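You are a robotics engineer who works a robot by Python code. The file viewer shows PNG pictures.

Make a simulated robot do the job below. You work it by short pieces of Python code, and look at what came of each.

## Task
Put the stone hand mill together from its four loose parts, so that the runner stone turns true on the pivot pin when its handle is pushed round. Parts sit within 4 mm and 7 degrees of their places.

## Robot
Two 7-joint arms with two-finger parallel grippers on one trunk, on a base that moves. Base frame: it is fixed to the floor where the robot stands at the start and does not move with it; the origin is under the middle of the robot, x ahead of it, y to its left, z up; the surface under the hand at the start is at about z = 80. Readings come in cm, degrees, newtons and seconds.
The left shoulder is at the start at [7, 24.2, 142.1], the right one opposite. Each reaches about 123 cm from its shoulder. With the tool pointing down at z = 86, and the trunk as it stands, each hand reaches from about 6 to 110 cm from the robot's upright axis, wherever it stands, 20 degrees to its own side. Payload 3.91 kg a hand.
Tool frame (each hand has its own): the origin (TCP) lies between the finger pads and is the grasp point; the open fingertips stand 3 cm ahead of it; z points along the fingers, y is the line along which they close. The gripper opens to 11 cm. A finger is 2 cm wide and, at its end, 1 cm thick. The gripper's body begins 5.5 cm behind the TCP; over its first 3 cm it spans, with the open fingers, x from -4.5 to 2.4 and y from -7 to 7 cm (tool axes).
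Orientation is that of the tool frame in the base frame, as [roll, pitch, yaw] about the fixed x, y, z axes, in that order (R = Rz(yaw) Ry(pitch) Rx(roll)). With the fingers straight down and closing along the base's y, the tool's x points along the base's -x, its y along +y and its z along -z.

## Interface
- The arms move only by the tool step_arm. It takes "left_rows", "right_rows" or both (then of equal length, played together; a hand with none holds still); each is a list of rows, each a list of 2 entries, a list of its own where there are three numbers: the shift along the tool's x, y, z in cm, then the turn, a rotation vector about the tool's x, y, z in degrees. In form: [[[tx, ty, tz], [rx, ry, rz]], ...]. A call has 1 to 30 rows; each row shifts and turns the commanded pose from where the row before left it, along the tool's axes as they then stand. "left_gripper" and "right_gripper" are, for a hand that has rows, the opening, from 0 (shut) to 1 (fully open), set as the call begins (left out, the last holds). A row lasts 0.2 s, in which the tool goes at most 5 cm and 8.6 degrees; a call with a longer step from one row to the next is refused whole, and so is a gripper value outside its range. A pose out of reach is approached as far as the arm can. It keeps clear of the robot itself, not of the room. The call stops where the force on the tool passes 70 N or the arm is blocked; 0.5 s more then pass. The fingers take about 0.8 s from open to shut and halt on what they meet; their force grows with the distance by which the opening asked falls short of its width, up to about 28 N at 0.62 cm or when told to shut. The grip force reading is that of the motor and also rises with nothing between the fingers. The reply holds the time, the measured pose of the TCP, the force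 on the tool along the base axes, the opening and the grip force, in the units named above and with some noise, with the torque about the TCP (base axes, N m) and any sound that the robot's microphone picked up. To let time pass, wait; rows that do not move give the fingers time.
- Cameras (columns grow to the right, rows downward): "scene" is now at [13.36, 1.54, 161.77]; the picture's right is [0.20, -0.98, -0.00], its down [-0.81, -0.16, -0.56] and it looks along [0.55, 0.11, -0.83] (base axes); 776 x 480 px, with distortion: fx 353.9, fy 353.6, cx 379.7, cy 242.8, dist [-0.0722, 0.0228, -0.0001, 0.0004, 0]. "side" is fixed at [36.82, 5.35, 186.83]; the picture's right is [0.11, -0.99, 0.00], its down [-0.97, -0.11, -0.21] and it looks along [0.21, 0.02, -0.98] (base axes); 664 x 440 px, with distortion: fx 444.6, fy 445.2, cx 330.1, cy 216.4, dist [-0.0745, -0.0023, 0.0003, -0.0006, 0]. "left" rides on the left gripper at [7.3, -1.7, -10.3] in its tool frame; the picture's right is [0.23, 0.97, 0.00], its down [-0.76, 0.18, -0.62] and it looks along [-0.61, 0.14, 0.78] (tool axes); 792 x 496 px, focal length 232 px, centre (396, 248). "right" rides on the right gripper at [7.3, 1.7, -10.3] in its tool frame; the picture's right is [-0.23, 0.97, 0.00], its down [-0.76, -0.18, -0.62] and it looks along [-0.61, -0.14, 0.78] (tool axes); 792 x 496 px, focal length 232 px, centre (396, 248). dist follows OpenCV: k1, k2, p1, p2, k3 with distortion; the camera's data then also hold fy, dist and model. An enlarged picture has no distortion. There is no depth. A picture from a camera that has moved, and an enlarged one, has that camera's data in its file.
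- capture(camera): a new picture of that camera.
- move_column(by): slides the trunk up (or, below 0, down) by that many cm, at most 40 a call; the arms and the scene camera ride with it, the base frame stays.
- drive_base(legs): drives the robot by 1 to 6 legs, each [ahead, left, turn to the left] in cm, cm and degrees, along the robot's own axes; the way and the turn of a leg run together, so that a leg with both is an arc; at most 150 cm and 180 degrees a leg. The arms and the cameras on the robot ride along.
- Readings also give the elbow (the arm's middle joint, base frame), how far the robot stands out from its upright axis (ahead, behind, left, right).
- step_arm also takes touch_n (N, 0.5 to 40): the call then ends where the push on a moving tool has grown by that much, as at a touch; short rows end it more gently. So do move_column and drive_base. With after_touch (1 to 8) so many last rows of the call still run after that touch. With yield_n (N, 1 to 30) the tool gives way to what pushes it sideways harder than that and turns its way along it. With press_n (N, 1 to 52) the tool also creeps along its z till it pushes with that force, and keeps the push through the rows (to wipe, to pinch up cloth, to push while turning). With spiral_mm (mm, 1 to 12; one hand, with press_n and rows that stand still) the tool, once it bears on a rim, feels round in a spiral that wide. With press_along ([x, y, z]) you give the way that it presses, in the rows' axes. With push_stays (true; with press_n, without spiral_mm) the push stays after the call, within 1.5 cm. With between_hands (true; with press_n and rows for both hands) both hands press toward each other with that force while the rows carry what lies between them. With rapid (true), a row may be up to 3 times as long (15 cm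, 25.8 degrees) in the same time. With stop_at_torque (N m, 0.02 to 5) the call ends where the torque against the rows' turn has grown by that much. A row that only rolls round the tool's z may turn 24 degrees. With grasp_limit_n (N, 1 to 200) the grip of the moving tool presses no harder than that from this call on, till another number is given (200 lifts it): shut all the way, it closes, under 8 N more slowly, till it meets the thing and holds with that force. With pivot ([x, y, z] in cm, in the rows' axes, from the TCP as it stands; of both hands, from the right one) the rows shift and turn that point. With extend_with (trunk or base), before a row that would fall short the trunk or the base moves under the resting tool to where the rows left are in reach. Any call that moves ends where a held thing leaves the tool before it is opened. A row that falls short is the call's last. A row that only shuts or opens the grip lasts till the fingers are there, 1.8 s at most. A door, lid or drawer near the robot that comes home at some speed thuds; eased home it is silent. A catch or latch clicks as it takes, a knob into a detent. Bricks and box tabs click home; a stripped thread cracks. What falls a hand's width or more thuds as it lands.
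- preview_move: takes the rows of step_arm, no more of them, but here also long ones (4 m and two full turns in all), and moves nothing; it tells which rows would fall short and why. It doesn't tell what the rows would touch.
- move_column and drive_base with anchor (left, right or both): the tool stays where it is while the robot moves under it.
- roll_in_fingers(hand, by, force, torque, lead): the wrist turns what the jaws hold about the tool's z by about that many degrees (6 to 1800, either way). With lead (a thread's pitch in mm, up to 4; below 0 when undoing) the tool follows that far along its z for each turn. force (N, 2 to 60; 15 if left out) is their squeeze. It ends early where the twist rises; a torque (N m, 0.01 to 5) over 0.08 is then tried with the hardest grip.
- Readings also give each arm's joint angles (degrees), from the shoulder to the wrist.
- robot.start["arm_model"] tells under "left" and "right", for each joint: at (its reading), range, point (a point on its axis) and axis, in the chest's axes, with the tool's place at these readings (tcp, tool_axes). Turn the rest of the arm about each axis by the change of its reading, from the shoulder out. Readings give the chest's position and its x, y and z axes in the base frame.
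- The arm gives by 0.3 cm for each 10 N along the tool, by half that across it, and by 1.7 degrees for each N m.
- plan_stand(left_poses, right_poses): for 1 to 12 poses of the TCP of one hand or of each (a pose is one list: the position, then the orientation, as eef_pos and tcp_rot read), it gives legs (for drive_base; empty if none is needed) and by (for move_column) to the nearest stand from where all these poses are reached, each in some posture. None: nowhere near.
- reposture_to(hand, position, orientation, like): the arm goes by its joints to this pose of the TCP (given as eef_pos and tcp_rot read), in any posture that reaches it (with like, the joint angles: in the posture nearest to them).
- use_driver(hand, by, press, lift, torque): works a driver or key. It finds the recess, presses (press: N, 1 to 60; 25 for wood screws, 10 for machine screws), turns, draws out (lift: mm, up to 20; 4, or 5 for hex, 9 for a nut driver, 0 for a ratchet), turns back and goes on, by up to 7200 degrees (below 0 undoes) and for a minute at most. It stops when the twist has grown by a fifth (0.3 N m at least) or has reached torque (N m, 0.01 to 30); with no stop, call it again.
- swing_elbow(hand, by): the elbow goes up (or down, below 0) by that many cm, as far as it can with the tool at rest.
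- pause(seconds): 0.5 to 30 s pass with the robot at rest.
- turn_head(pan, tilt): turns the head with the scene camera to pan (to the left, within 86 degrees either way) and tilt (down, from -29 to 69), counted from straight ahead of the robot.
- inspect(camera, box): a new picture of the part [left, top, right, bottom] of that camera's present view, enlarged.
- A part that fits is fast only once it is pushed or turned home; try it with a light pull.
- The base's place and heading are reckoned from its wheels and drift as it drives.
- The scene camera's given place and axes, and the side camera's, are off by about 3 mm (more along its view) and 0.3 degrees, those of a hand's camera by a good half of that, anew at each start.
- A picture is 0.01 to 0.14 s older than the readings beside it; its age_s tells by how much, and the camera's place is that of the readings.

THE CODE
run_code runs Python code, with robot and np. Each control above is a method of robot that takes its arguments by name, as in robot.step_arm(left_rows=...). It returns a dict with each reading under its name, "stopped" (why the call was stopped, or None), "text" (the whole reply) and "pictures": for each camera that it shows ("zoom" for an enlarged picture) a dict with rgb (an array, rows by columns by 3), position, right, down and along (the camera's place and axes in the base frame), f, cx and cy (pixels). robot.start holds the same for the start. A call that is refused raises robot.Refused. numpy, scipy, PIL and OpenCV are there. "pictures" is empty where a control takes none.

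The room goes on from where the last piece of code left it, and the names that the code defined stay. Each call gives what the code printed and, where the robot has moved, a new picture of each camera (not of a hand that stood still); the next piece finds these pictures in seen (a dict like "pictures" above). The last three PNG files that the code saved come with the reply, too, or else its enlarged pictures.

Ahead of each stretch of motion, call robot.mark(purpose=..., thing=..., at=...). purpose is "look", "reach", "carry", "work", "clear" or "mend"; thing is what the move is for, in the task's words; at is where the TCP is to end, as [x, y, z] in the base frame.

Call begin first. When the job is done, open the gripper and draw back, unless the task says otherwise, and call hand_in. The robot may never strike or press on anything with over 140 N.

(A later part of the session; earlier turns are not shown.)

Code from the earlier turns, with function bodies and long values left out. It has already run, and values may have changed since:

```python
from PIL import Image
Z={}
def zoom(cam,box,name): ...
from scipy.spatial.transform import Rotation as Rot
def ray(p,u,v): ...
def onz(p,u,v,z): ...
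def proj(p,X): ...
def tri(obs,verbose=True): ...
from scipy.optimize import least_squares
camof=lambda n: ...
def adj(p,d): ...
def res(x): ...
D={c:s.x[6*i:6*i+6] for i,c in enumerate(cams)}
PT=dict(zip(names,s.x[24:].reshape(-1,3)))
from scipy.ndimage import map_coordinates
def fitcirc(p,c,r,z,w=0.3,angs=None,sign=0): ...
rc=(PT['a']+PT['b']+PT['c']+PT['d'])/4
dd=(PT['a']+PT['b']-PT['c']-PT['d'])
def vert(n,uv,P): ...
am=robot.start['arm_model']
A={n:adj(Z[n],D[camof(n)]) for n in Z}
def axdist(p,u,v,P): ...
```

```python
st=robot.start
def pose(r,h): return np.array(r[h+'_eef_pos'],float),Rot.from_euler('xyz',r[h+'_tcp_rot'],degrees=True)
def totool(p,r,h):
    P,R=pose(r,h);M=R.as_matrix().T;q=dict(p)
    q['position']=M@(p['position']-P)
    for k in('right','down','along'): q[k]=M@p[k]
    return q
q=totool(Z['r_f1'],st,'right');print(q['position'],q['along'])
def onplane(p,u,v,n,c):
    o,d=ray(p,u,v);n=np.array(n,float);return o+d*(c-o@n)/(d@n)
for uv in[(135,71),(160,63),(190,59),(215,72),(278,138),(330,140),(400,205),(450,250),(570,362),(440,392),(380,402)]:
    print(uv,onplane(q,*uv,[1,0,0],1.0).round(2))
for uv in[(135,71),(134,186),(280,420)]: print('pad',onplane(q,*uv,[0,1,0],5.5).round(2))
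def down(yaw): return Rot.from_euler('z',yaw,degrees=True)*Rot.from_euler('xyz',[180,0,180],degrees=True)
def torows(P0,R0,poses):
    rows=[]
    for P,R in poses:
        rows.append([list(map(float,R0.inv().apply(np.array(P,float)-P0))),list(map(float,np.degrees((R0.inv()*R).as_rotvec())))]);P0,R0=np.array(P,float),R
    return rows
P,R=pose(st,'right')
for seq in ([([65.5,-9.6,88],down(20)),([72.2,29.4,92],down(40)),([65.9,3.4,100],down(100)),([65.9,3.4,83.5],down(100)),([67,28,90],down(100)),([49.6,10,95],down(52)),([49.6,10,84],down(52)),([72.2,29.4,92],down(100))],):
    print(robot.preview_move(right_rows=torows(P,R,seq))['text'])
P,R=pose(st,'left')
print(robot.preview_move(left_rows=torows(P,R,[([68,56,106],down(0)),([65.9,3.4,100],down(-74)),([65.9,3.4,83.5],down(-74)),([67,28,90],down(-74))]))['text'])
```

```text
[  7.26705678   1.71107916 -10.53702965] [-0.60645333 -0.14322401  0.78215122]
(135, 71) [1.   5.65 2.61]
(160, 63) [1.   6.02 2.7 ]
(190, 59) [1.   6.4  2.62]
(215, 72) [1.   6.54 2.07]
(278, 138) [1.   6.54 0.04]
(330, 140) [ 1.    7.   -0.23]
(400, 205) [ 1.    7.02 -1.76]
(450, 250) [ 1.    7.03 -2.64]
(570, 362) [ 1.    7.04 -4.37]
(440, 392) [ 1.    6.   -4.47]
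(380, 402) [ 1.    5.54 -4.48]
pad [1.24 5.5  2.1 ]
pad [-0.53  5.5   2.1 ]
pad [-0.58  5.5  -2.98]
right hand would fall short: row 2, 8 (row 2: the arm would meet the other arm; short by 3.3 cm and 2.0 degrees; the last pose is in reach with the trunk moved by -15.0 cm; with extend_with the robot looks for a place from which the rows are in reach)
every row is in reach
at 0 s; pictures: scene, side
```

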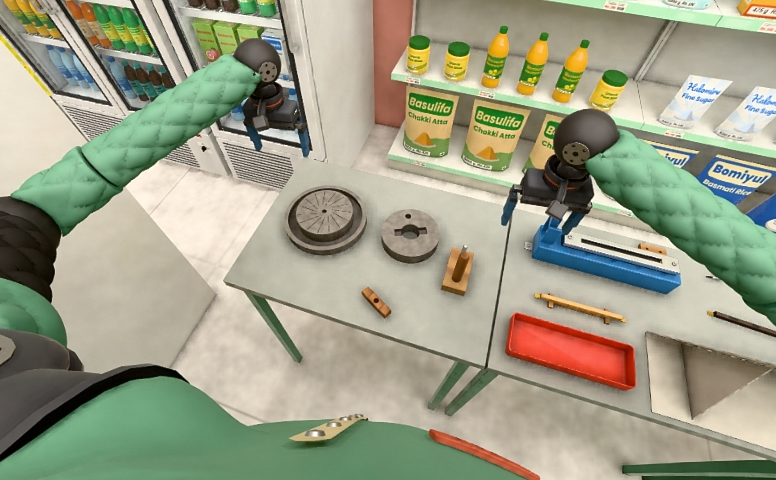

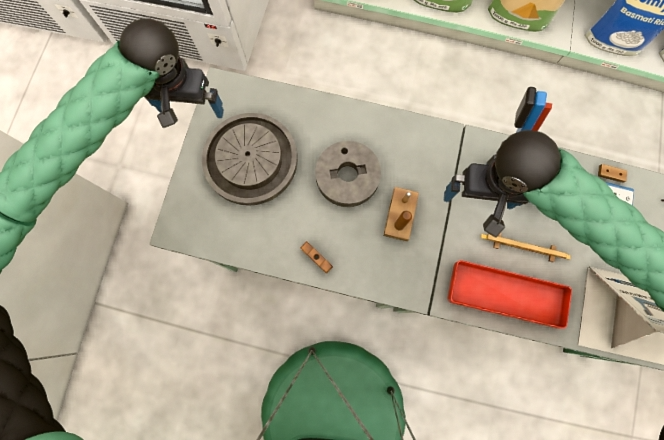

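```python
from scipy.spatial.transform import Slerp
from scipy.interpolate import BSpline
rs=[robot.capture(camera='right') for i in range(6)]
print(rs[0].keys())
for r in rs: print(r.get('right_eef_pos'),r.get('right_tcp_rot'),r['pictures']['right']['position'])
def curve(pts,n=400):
    pts=np.array(pts,float);k=min(3,len(pts)-1)
    t=np.r_[np.zeros(k),np.linspace(0,1,len(pts)-k+1),np.ones(k)]
    return BSpline(t,pts,k)(np.linspace(0,1,n))
def path(P0,R0,pts,R1,v=3.6,w=7.0,n=None,rspan=(0,1)):
    C=curve([P0]+list(pts));s=np.r_[0,np.cumsum(np.linalg.norm(np.diff(C,axis=0),axis=1))];L=s[-1]
    ang=np.degrees((R0.inv()*R1).magnitude());sl=Slerp([0,1],Rot.concatenate([R0,R1]))
    def make(n):
        t=np.linspace(0,1,n+1);a=0.3
        tt=np.linspace(0,1,1001);vel=np.minimum(1,np.minimum(tt,1-tt)/a);vel=np.sin(vel*np.pi/2)**1.5+1e-3
        c=np.cumsum(vel);c=(c-c[0])/(c[-1]-c[0]);u=np.interp(t,tt,c)
        Pp=np.stack([np.interp(u*L,s,C[:,i]) for i in range(3)],1) if L>1e-6 else np.repeat([P0],n+1,0)
        ur=np.clip((u-rspan[0])/(rspan[1]-rspan[0]),0,1)
        return Pp,ur
    if n is None:
        for n in range(2,120):
            Pp,ur=make(n)
            if np.linalg.norm(np.diff(Pp,axis=0),axis=1).max()<=v and np.diff(ur).max()*ang<=w: break
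    Pp,ur=make(n)
    return [(Pp[i],sl(ur[i])) for i in range(1,n+1)]
last=robot.start
def show(r,h='right'):
    print('stopped:',r['stopped'],'| t',r['clock'])
    print({k.replace(h+'_',''):r[k] for k in r if k.startswith(h+'_')},r['chest position'])
    if r['stopped'] or 'sound' in r['text'] or 'short' in r['text']: print(r['text'])
PR,RR=pose(last,'right');PL,RL=pose(last,'left')
pr=path(PR,RR,[[65.55,-9.55,103],[65.55,-9.55,93.5]],down(30),v=3)
pl_=path(PL,RL,[[70,56,107.7]],down(0),n=len(pr))
print(len(pr))
print(robot.preview_move(right_rows=torows(PR,RR,pr),left_rows=torows(PL,RL,pl_))['text'])
```

```text
dict_keys(['stopped', 'text', 'taken', 'pictures'])
None None [ 53.56 -18.58 119.32]
None None [ 53.56 -18.58 119.32]
None None [ 53.56 -18.58 119.32]
None None [ 53.56 -18.58 119.32]
None None [ 53.56 -18.58 119.32]
None None [ 53.56 -18.58 119.32]
10
every row is in reach
at 0 s; pictures: scene, side
```

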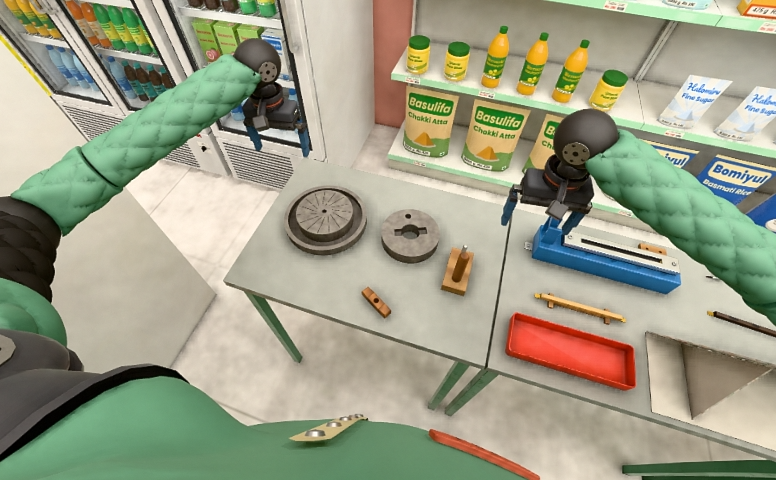

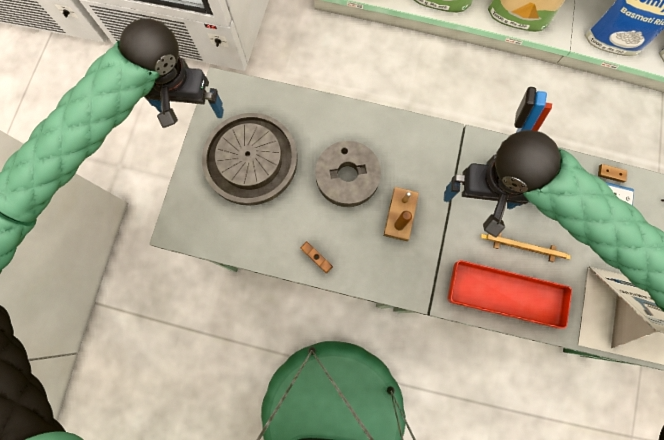

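```python
robot.mark(purpose='reach',thing='pivot pin',at=[65.55,-9.55,88.6])
last=robot.step_arm(right_rows=torows(PR,RR,pr),left_rows=torows(PL,RL,pl_),right_gripper=0.36)
print(last['text'])
q=totool(last['pictures']['right'],last,'right');print(q['position'],q['along'],q['right'])
q=totool(last['pictures']['left'],last,'left');print(q['position'],q['along'],q['right'])
print(proj(last['pictures']['right'],PT['pintop']))
```

```text
clock: 3.2
left_eef_pos: [70.02, 55.94, 107.85]
left_tcp_rot: [-180.0, -0.1, -180.0]
left_force: [-0.1, -0.3, -0.7]
left_torque: [-0.02, 0.0, 0.0]
left_finger_gap: 11.0
left_grip_force: 0.1
left_joint angles: [35.2, 68.1, -37.6, 102.6, 72.3, -93.2, 25.2]
left_elbow: [22.37, 73.67, 125.61]
right_eef_pos: [65.52, -9.5, 93.37]
right_tcp_rot: [-179.7, -0.3, -150.4]
right_force: [0.3, 0.1, -0.9]
right_torque: [0.02, -0.01, -0.01]
right_finger_gap: 3.99
right_grip_force: 0.1
right_joint angles: [48.0, 37.2, -71.0, 109.4, 56.2, -92.6, 36.1]
right_elbow: [41.53, -54.11, 112.71]
left joints allow a turn about the tool's z of: [190.0, -160.0]
right joints allow a turn about the tool's z of: [160.0, -220.0]
the right forearm leant on something, up to 9 N
trunk travel left (down, up): [-86.6, 7.4]
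robot x, y, heading: [-0.06, 0.1, -0.1]
stands out: [75.2, 27.0, 83.2, 62.6]
chest position: [1.12, 0.4, 142.13]
chest axes: [[1.0, 0.0001, -0.008], [-0.0001, 1.0, -0.0032], [0.008, 0.0032, 1.0]]
head pan, tilt: [11.4, 55.6]
Traceback (most recent call last):
  File "code11", line 5, in <module>
    q=totool(last['pictures']['right'],last,'right');print(q['position'],q['along'],q['right'])
             ~~~~~~~~~~~~~~~~^^^^^^^^^
KeyError: 'right'
at 3 s; pictures: scene, right, left, side
```

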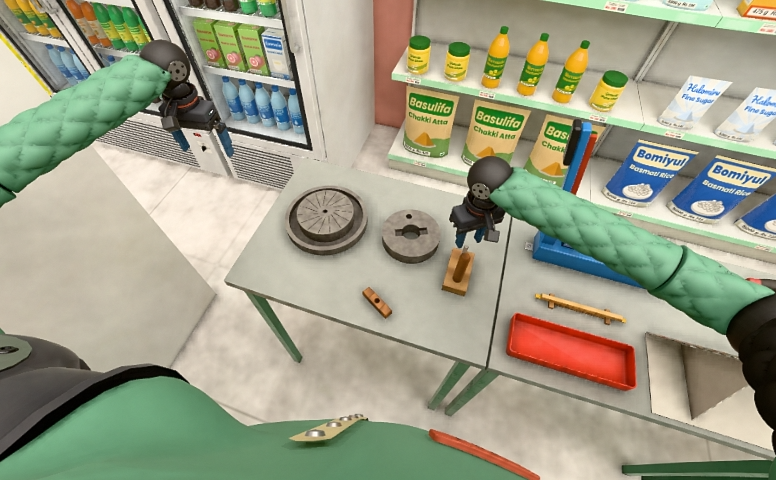

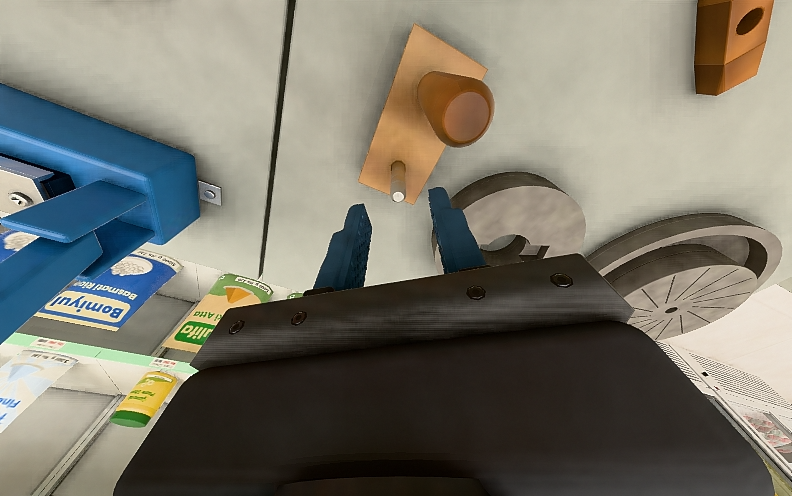

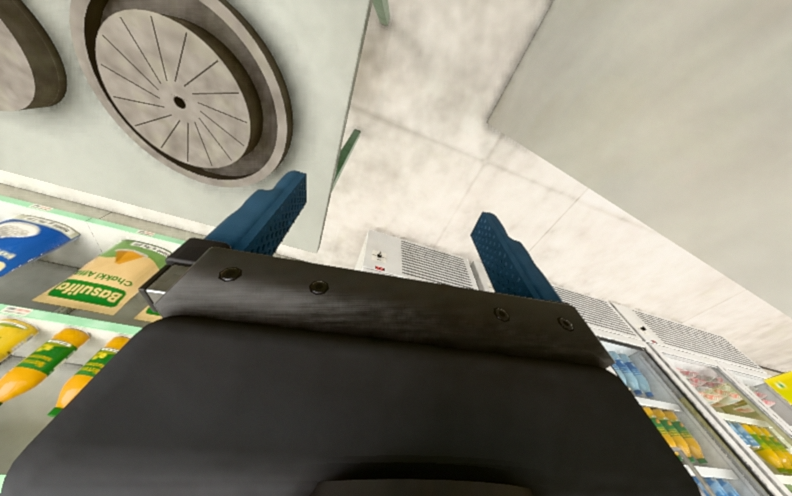

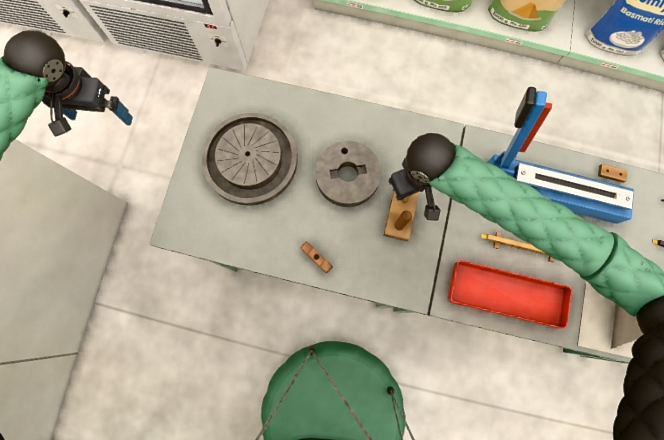

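```python
S1=dict(seen)
def crop(p,b,k): return Image.fromarray(p['rgb']).crop(b).resize(((b[2]-b[0])*k,(b[3]-b[1])*k),Image.LANCZOS)
def side_by(ims,name):
    W=sum(i.width for i in ims);H=max(i.height for i in ims);o=Image.new('RGB',(W,H));x=0
    for i in ims:o.paste(i,(x,0));x+=i.width
    o.save(name)
S0=robot.start['pictures']
side_by([crop(S0['scene'],(520,100,776,480),2),crop(S1['scene'],(520,100,776,480),2)],'cmp1.png')
side_by([crop(S0['side'],(440,70,664,440),3),crop(S1['side'],(440,70,664,440),3)],'cmp2.png')
crop(S0['right'],(0,0,260,250),3).save('cmp3.png')
print(proj(S1['scene'],last['right_elbow']),proj(S1['side'],last['right_elbow']))
```

```text
[783.29352462 334.41452779] [676.9291913  320.84412764]
at 3 s; pictures: cmp1.png, cmp2.png, cmp3.png
```

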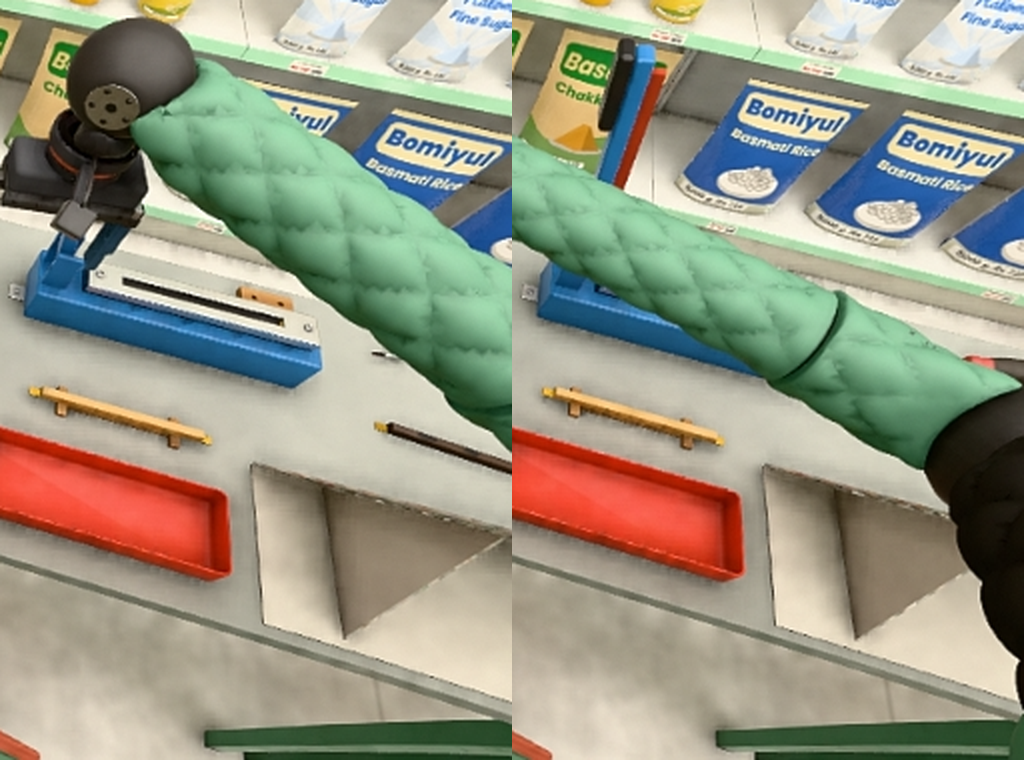

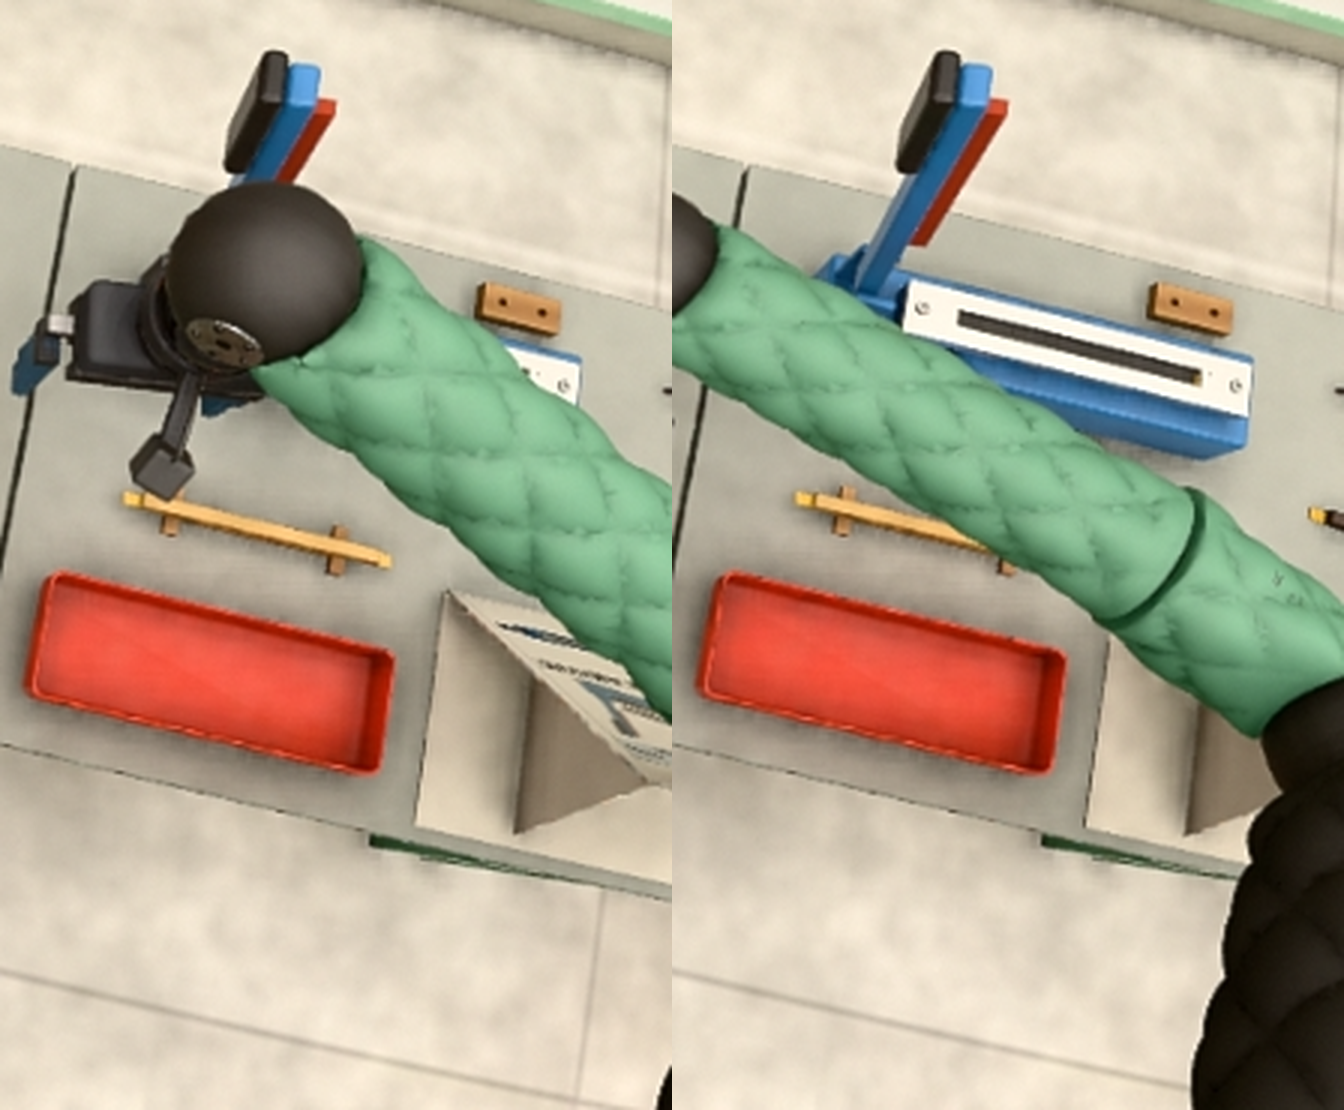

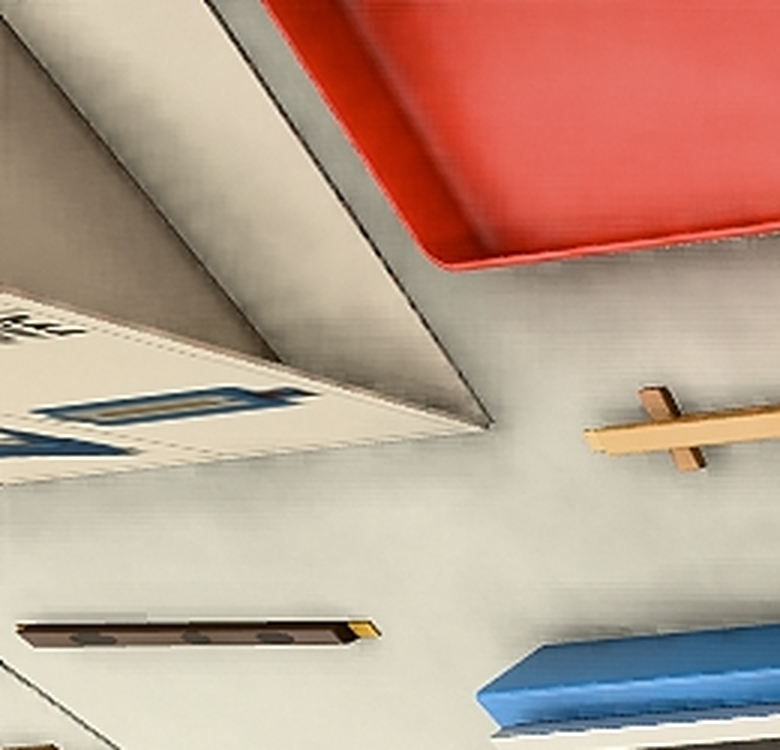

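```python
sc=adj(S0['scene'],D['scene']);sd_=adj(S0['side'],D['side'])
print('strut apex',tri([(sc,775,367.5),(sd_,656,331)]))
print('card foot',tri([(sc,645.5,332),(sd_,589,267)]))
print('lever top',tri([(adj(S1['scene'],D['scene']),520+(628-512)/2,100+42/2),(sd_,440+275/3,70+58/3)]))
robot.mark(purpose='mend',thing='elbow clear of the standing card',at=[65.55,-9.55,93.5])
last=robot.swing_elbow(hand='right',by=12)
print(last['text'])
```

```text
strut apex (array([ 39.17, -55.43, 107.03]), [1.1, 1.1])
card foot (array([ 54.74, -56.79,  80.  ]), [0.13, 0.13])
lever top (array([ 76.82, -24.24, 120.2 ]), [0.08, 0.08])
clock: 4.9
left_eef_pos: [70.06, 55.93, 107.87]
left_tcp_rot: [-180.0, -0.1, 179.9]
left_force: [0.4, 0.6, 0.2]
left_torque: [0.02, -0.01, -0.01]
left_finger_gap: 11.0
left_grip_force: 0.0
left_joint angles: [35.3, 68.2, -37.5, 102.7, 72.5, -93.4, 25.1]
left_elbow: [22.17, 73.54, 125.5]
right_eef_pos: [65.62, -9.58, 93.36]
right_tcp_rot: [-179.8, -0.1, -150.1]
right_force: [0.7, -0.3, -0.2]
right_torque: [-0.01, 0.01, -0.03]
right_finger_gap: 3.99
right_grip_force: 0.1
right_joint angles: [67.1, 39.2, -94.6, 109.7, 66.0, -78.5, 43.9]
right_elbow: [47.69, -55.68, 124.34]
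the right forearm leant on something, up to 9 N
trunk travel left (down, up): [-86.6, 7.4]
robot x, y, heading: [-0.06, 0.1, -0.1]
stands out: [75.2, 27.0, 83.2, 63.3]
chest position: [1.21, 0.32, 141.72]
chest axes: [[1.0, -0.0001, -0.0085], [0.0, 1.0, -0.0025], [0.0085, 0.0025, 1.0]]
head pan, tilt: [11.4, 55.6]
at 5 s; pictures: scene, side
```

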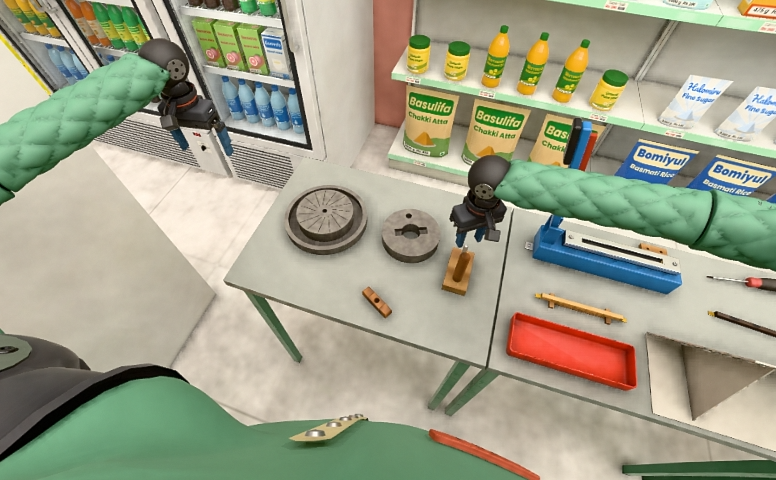

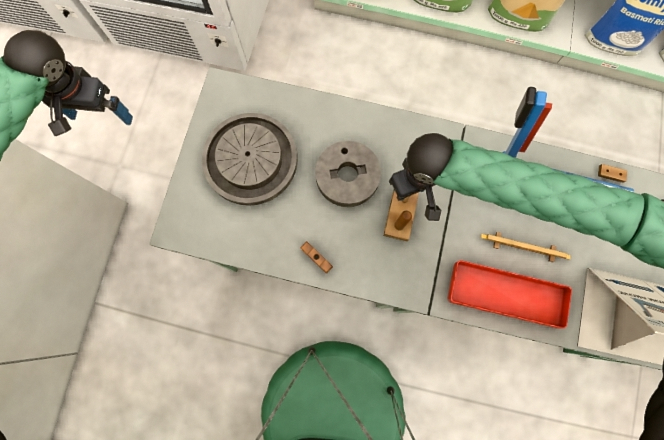

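```python
p=zoom('right',[330,140,470,240],'r_pre')
q=totool(p,last,'right');print(q['position'],q['along'],q['right'])
pa=adj(p,D['right'])
print(proj(p,PT['pintop']),proj(pa,PT['pintop']))
for n in ['st1','st2']: print(n,proj(p,PT[n]))
print(fitcirc(p,PT['pintop'],.4,88.66,w=.25))
zoom('right',[670,0,792,110],'r_rynd')
```

```text
r_pre (496, 792, 3) {'position': array([ 58.46, -11.71, 103.84]), 'right': array([-0.2891,  0.9573, -0.0032]), 'down': array([0.75  , 0.2285, 0.6208]), 'along': array([ 0.595 ,  0.1771, -0.784 ]), 'f': 1152.5, 'cx': 376.2, 'cy': 535.7, 'age_s': 0.029}
[  7.28703958   1.68613396 -10.47324718] [-0.60545316 -0.14033893  0.78343913] [-2.26587703e-01  9.73996919e-01 -5.95353025e-04]
[379.51093542 282.41841022] [385.52316264 293.64810042]
st1 [456.69913436 320.55360879]
st2 [179.2879305  206.66850748]
(array([65.5 , -9.44]), np.float64(0.372), 0.009)
r_rynd (496, 792, 3) {'position': array([ 58.46, -11.71, 103.84]), 'right': array([-0.2891,  0.9573, -0.0032]), 'down': array([0.75  , 0.2285, 0.6208]), 'along': array([ 0.595 ,  0.1771, -0.784 ]), 'f': 1047.7, 'cx': -993.6, 'cy': 1118.3, 'age_s': 0.029}
at 5 s; pictures: r_pre.png, r_rynd.png
```

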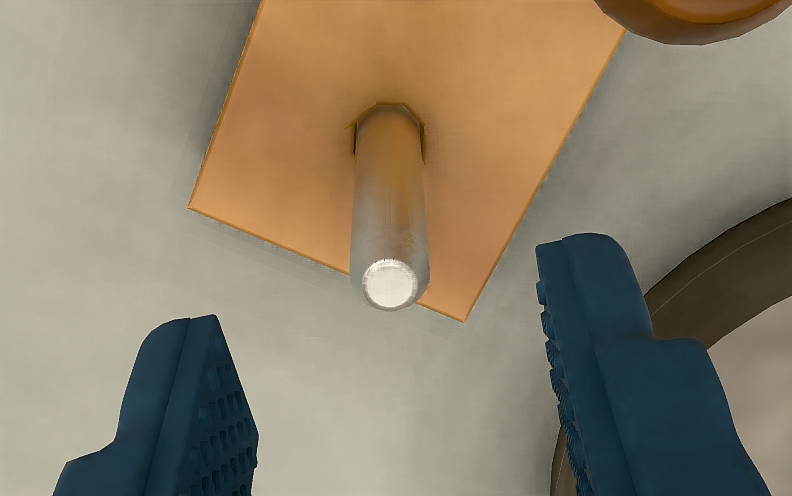

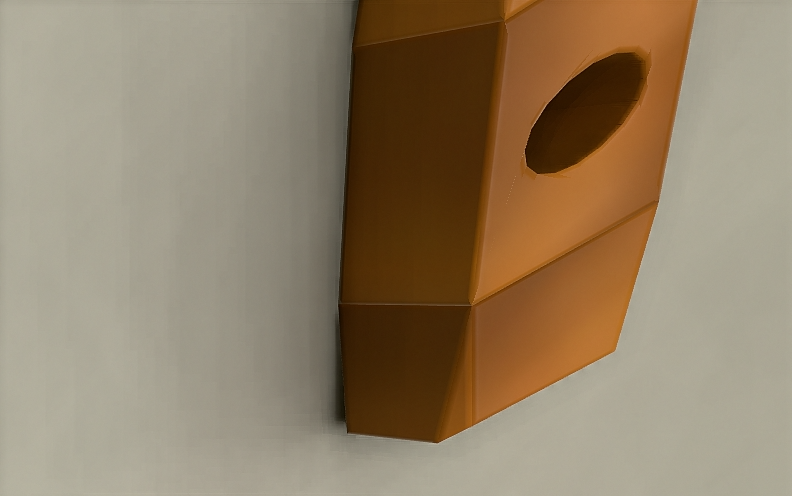

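```python
a=onplane(q,216,315,[0,0,1],2.75);b=onplane(q,536,246,[0,0,1],2.75);print(a,b,(a+b)/2,b-a)
a=onplane(q,216,315,[1,0,0],1);b=onplane(q,536,246,[1,0,0],1);print(a,b,(a+b)/2,b-a)
P,R=pose(last,'right');print('pin in tool',R.inv().apply(np.array([65.5,-9.44,88.66])-P))
```

```text
[ 1.01859841 -1.85431119  2.75      ] [1.02320682 2.2412141  2.75      ] [1.02090261 0.19345146 2.75      ] [0.00460841 4.09552528 0.        ]
[ 1.         -1.86481565  2.78923325] [1.         2.24327061 2.79899069] [1.         0.18922748 2.79411197] [0.         4.10808626 0.00975744]
pin in tool [0.02603623 0.19758922 4.69939152]
at 5 s; pictures: none, as the robot has not moved
```

```python
ZR=[[0,0,0],[0,0,0]]
CP,CR=np.array([65.57,-9.55,93.42]),down(30)   # commanded pose of the right hand
def go(pts,R1=None,grip=None,v=3.6,w=7,n=None,rspan=(0,1),hold=0,**kw):
    global CP,CR,last
    R1=CR if R1 is None else R1
    ps=path(CP,CR,pts,R1,v=v,w=w,n=n,rspan=rspan)
    return play(ps,grip,hold,**kw)
def play(ps,grip=None,hold=0,**kw):
    global CP,CR,last
    rows=torows(CP,CR,ps)+[ZR]*hold
    if grip is not None: kw['right_gripper']=grip
    for i in range(0,len(rows),30):
        last=robot.step_arm(right_rows=rows[i:i+30],**kw)
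        if last['stopped']: break
    if last['stopped'] or 'press_n' in kw or 'yield_n' in kw: CP,CR=pose(last,'right')
    else: CP,CR=ps[-1]
    rep();return last
def rep():
    print('\n'.join(l for l in last['text'].split('\n') if not l.startswith(('left','trunk','robot x','stands','chest','head'))))
    print('cmd',np.round(CP,2),'stopped',last['stopped'])
def grip(g,**kw):
    global last
    last=robot.step_arm(right_rows=[ZR],right_gripper=g,**kw);rep()
robot.mark(purpose='reach',thing='pivot pin',at=[65.57,-9.55,88.5])
go([[65.57,-9.55,88.5]],v=1.5)
grip(0)
p=zoom('right',[330,140,470,290],'r_pingrip')
```

```text
clock: 7.2
right_eef_pos: [65.56, -9.64, 88.69]
right_tcp_rot: [-179.8, -0.1, -150.1]
right_force: [-0.4, 0.8, -0.3]
right_torque: [-0.01, 0.0, -0.02]
right_finger_gap: 3.99
right_grip_force: 0.0
right_joint angles: [64.1, 38.0, -95.9, 106.3, 63.1, -75.5, 43.0]
right_elbow: [47.01, -54.55, 122.33]
right joints allow a turn about the tool's z of: [180.0, -220.0]
cmd [65.57 -9.55 88.5 ] stopped None
clock: 8.0
right_eef_pos: [65.41, -9.65, 88.65]
right_tcp_rot: [-179.8, -0.1, -150.1]
right_force: [0.1, -0.5, -0.2]
right_mean force: [0.28, -0.01, 0.01]
right_torque: [0.0, 0.0, -0.01]
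right_finger_gap: 1.11
right_grip_force: 28.1
right_joint angles: [64.2, 38.0, -95.9, 106.3, 63.2, -75.6, 42.9]
right_elbow: [47.01, -54.55, 122.33]
right joints allow a turn about the tool's z of: [180.0, -220.0]
cmd [65.57 -9.55 88.5 ] stopped None
r_pingrip (496, 792, 3) {'position': array([ 58.39, -11.9 ,  99.18]), 'right': array([-0.2892,  0.9573, -0.0038]), 'down': array([0.7498, 0.2289, 0.6207]), 'along': array([ 0.5951,  0.1766, -0.784 ]), 'f': 768.3, 'cx': 382.8, 'cy': 357.1, 'age_s': 0.055}
at 8 s; pictures: scene, right, side, r_pingrip.png
```

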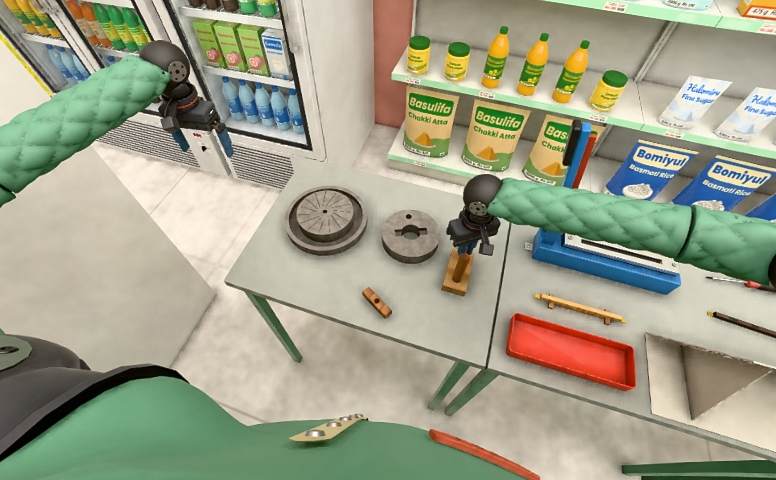

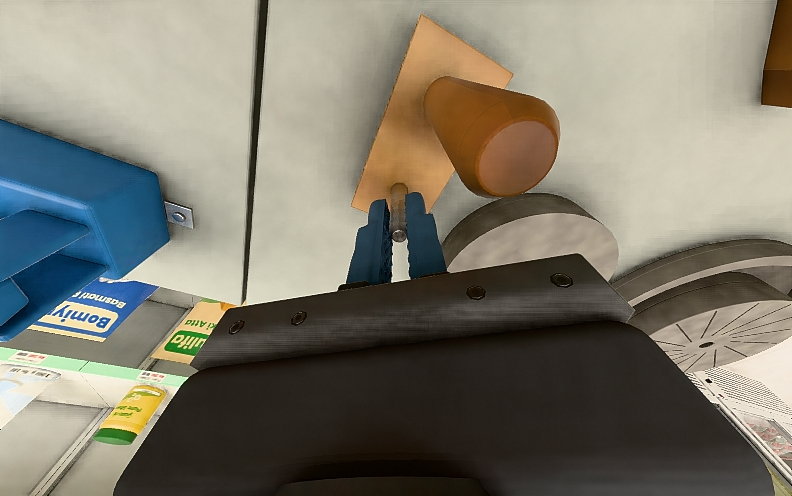

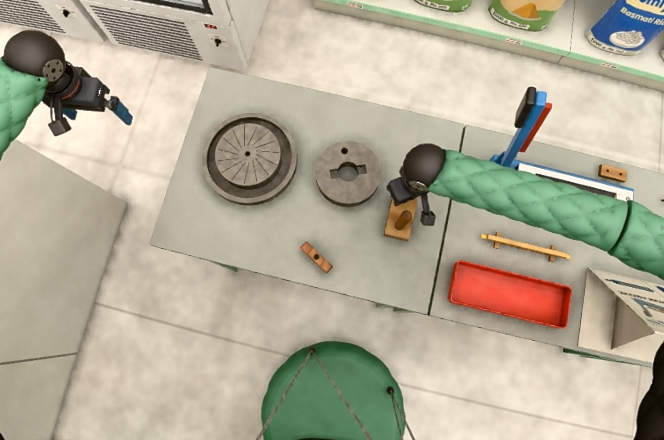

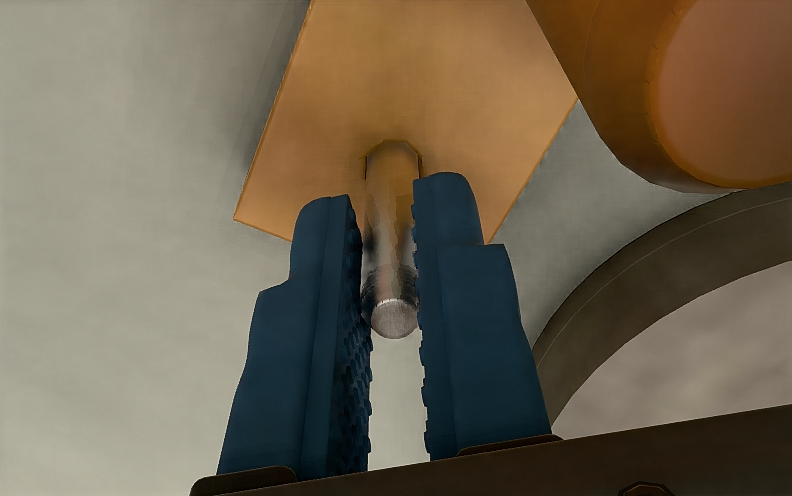

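```python
robot.mark(purpose='carry',thing='pivot pin',at=[72.17,29.38,91])
x0,y0=CP[:2]
# slow straight draw out of the stand, flowing into the carry
ps=[(np.array([x0,y0,88.5+d]),CR) for d in (0.3,0.9,1.8,3.0,4.4)]
C=curve([[x0,y0,92.9],[x0,y0,99],[67,0,100],[71,22,100],[72.17,29.38,99],[72.17,29.38,95]])
s=np.r_[0,np.cumsum(np.linalg.norm(np.diff(C,axis=0),axis=1))]
steps=np.array([1.8,2.4,3,3.6]+[4]*7+[3.4,2.7,2,1.3,.7,.25]);u=np.cumsum(steps)/steps.sum()
print(s[-1],steps.sum())
ps+=[(np.array([np.interp(k*s[-1],s,C[:,i]) for i in range(3)]),CR) for k in u]
print(robot.preview_move(right_rows=torows(CP,CR,ps))['text'])
play(ps)
zoom('right',[330,130,470,260],'r_pinhov')
zoom('left',[110,30,250,160],'l_pinhov')
```

```text
45.77413330077183 49.15
every row is in reach
clock: 12.8
right_eef_pos: [72.22, 29.36, 94.96]
right_tcp_rot: [-179.8, -0.1, -150.1]
right_force: [-0.4, -0.5, -0.4]
right_torque: [-0.01, -0.02, -0.02]
right_finger_gap: 1.1
right_grip_force: 28.6
right_joint angles: [68.9, -1.9, -92.4, 74.1, 69.7, -82.7, 47.8]
right_elbow: [57.15, -18.66, 122.45]
right joints allow a turn about the tool's z of: [150.0, -220.0]
cmd [72.17 29.38 95.  ] stopped None
r_pinhov (496, 792, 3) {'position': array([ 65.03,  27.15, 105.46]), 'right': array([-0.2887,  0.9574, -0.0042]), 'down': array([0.7501, 0.229 , 0.6204]), 'along': array([ 0.5949,  0.176 , -0.7843]), 'f': 886.5, 'cx': 380.7, 'cy': 450.2, 'age_s': 0.047}
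l_pinhov (496, 792, 3) {'position': array([ 62.78,  54.18, 118.02]), 'right': array([-0.2264,  0.9741, -0.002 ]), 'down': array([0.763 , 0.1787, 0.6212]), 'along': array([ 0.6054,  0.1391, -0.7836]), 'f': 886.5, 'cx': 1220.1, 'cy': 831.8, 'age_s': 0.051}
at 13 s; pictures: scene, right, side, r_pinhov.png, l_pinhov.png
```

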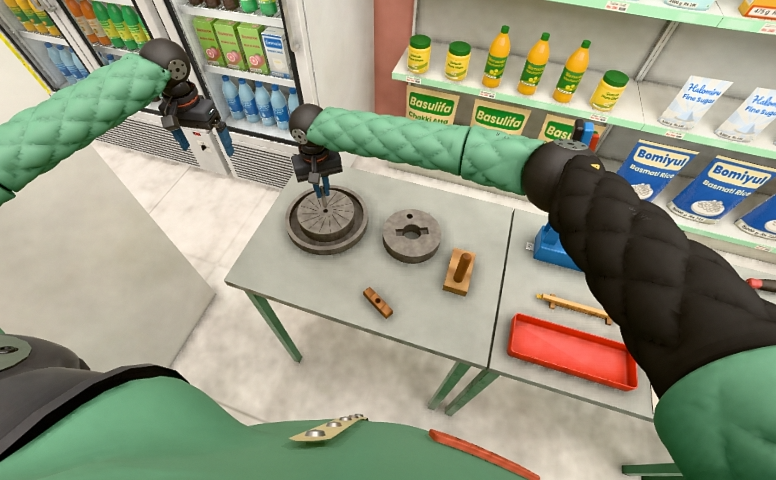

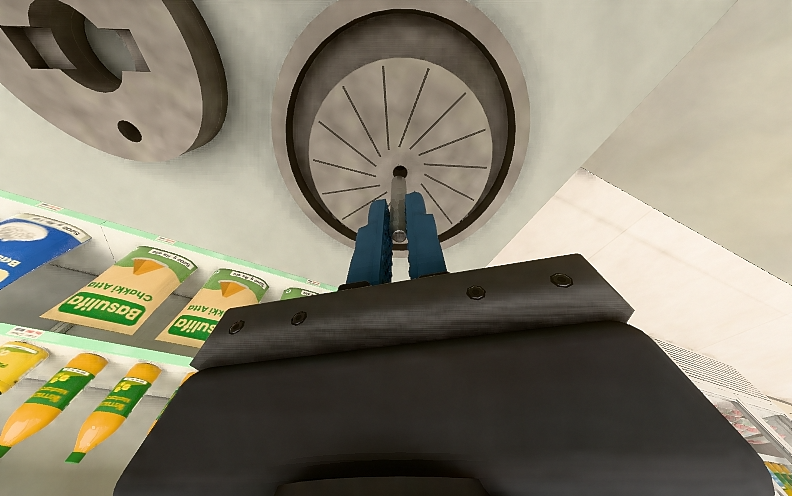

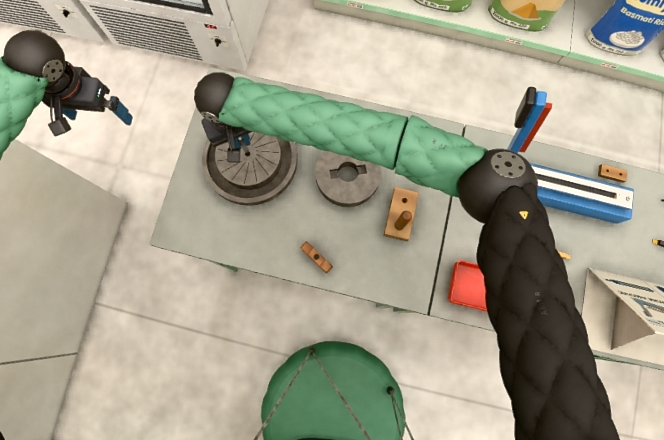

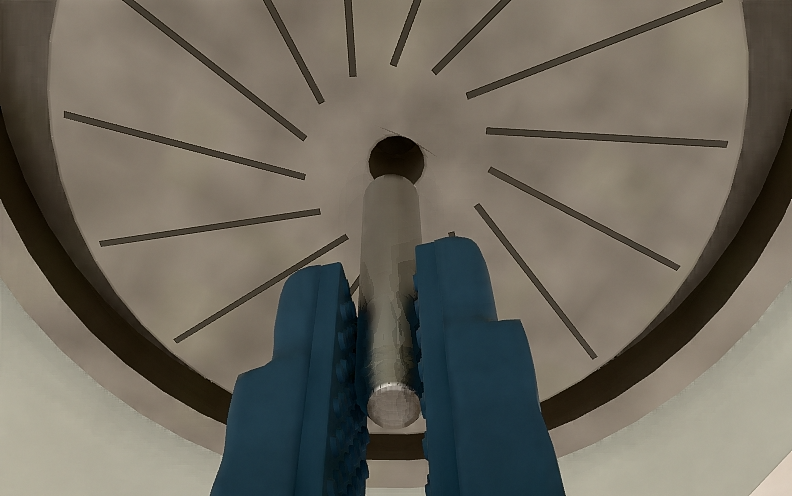

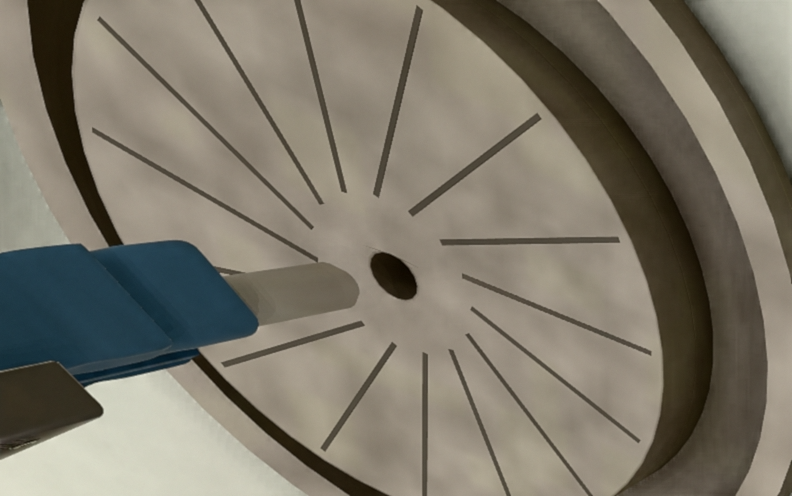

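```python
def lineoff(p,uvs,H):
    # horizontal normal of the vertical sight plane and the mean offset of the silhouette points from H
    out=[];ns=[]
    for u,v in uvs:
        o,d=ray(p,u,v); n=np.cross(d,[0,0,1]);n/=np.linalg.norm(n);out.append((o-H)@n);ns.append(n)
    return np.mean(ns,0)[:2],np.round(out,3)
pr_,pl2=Z['r_pinhov'],Z['l_pinhov']
Hr=onz(pr_,397,160,85.23);Hl=onz(pl2,394,275.5,85.23);print(Hr,Hl)
print(fitcirc(pl2,Hl,.64,85.23,w=.2),fitcirc(pr_,Hr,.64,85.23,w=.2,angs=np.arange(90,330,6)))
n1,o1=lineoff(pr_,[(363,200),(420,200),(361.5,235),(421.5,235)],Hr)
n2,o2=lineoff(pl2,[(316,262),(335,309.5),(250,271.5),(262,322)],Hl)
print(n1,o1,n2,o2)
print('pin axis - hole',np.linalg.solve([n1,n2],[o1[:2].mean(),o2[:2].mean()]))
print('tip z',vert.__name__,least_squares(lambda z:proj(pl2,[Hl[0],Hl[1],z[0]])-[346,284],[87]).x)
zoom('scene',[305,175,345,225],'c_pinhov')
```

```text
[72.07831626 29.58053403 85.23      ] [72.22817386 29.52859952 85.23      ]
(array([72.25, 29.51]), np.float64(0.636), 0.005) (array([72.16, 29.58]), np.float64(0.642), 0.002)
[ 0.3065886  -0.94852822] [ 0.738 -0.458  0.734 -0.436] [-0.9342396  -0.35600481] [ 0.613 -0.538  0.617 -0.489]
pin axis - hole [ 0.01433826 -0.14296259]
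tip z vert [87.17709296]
c_pinhov (481, 776, 3) {'position': array([ 13.52,   2.35, 161.64]), 'right': array([ 0.1982, -0.9802,  0.0038]), 'down': array([-0.8137, -0.1667, -0.5569]), 'along': array([ 0.5465,  0.1073, -0.8306]), 'f': 3375.8, 'cx': 912.4, 'cy': 650.9, 'age_s': 0.028}
at 13 s; pictures: c_pinhov.png
```

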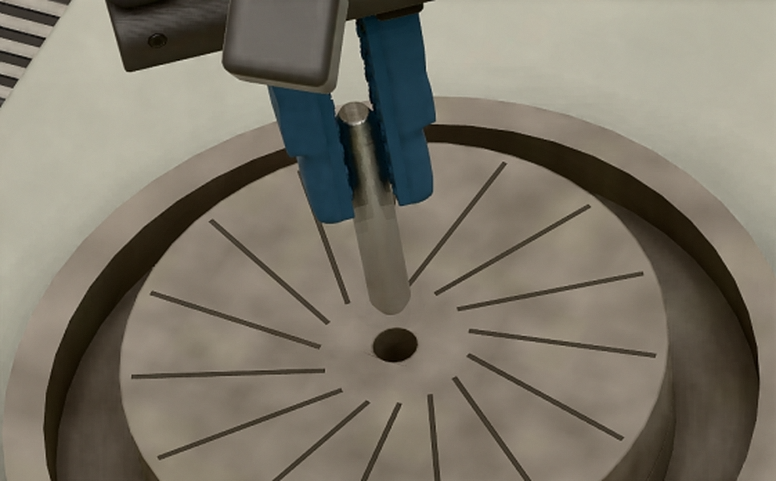

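```python
tx,ty=CP[0]-0.01,CP[1]+0.12
ps=[(np.array([tx,ty,z]),CR) for z in np.r_[94.6,np.arange(94.2,88.9,-0.35)]]
play(ps,touch_n=7)
zoom('scene',[305,175,345,225],'c_pinin')
zoom('left',[110,30,250,160],'l_pinin')
```

```text
clock: 16.2
right_eef_pos: [72.16, 29.4, 90.68]
right_tcp_rot: [-179.9, -0.1, -150.1]
right_force: [0.0, 0.3, -1.4]
right_torque: [0.04, -0.04, 0.0]
right_finger_gap: 1.1
right_grip_force: 28.4
right_joint angles: [66.6, -2.7, -93.9, 71.0, 68.1, -80.0, 46.6]
right_elbow: [56.37, -18.04, 120.4]
right joints allow a turn about the tool's z of: [150.0, -220.0]
stopped in row 15 (right hand): the force on the tool changed by as much as was asked; the commanded pose now lies on the row's line, as far along as the tool got
cmd [72.16 29.4  90.68] stopped stopped in row 15 (right hand): the force on the tool changed by as much as was asked; the commanded pose now lies on the row's line, as far along as the tool got
c_pinin (481, 776, 3) {'position': array([ 13.53,   2.38, 161.74]), 'right': array([ 0.1981, -0.9802,  0.0039]), 'down': array([-0.8137, -0.1667, -0.5568]), 'along': array([ 0.5464,  0.1071, -0.8306]), 'f': 3375.8, 'cx': 912.4, 'cy': 650.9, 'age_s': 0.046}
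l_pinin (496, 792, 3) {'position': array([ 62.63,  54.28, 118.  ]), 'right': array([-2.268e-01,  9.740e-01,  1.000e-04]), 'down': array([0.7635, 0.1777, 0.6209]), 'along': array([ 0.6047,  0.141 , -0.7839]), 'f': 886.5, 'cx': 1220.1, 'cy': 831.8, 'age_s': 0.035}
at 16 s; pictures: scene, right, side, c_pinin.png, l_pinin.png
```

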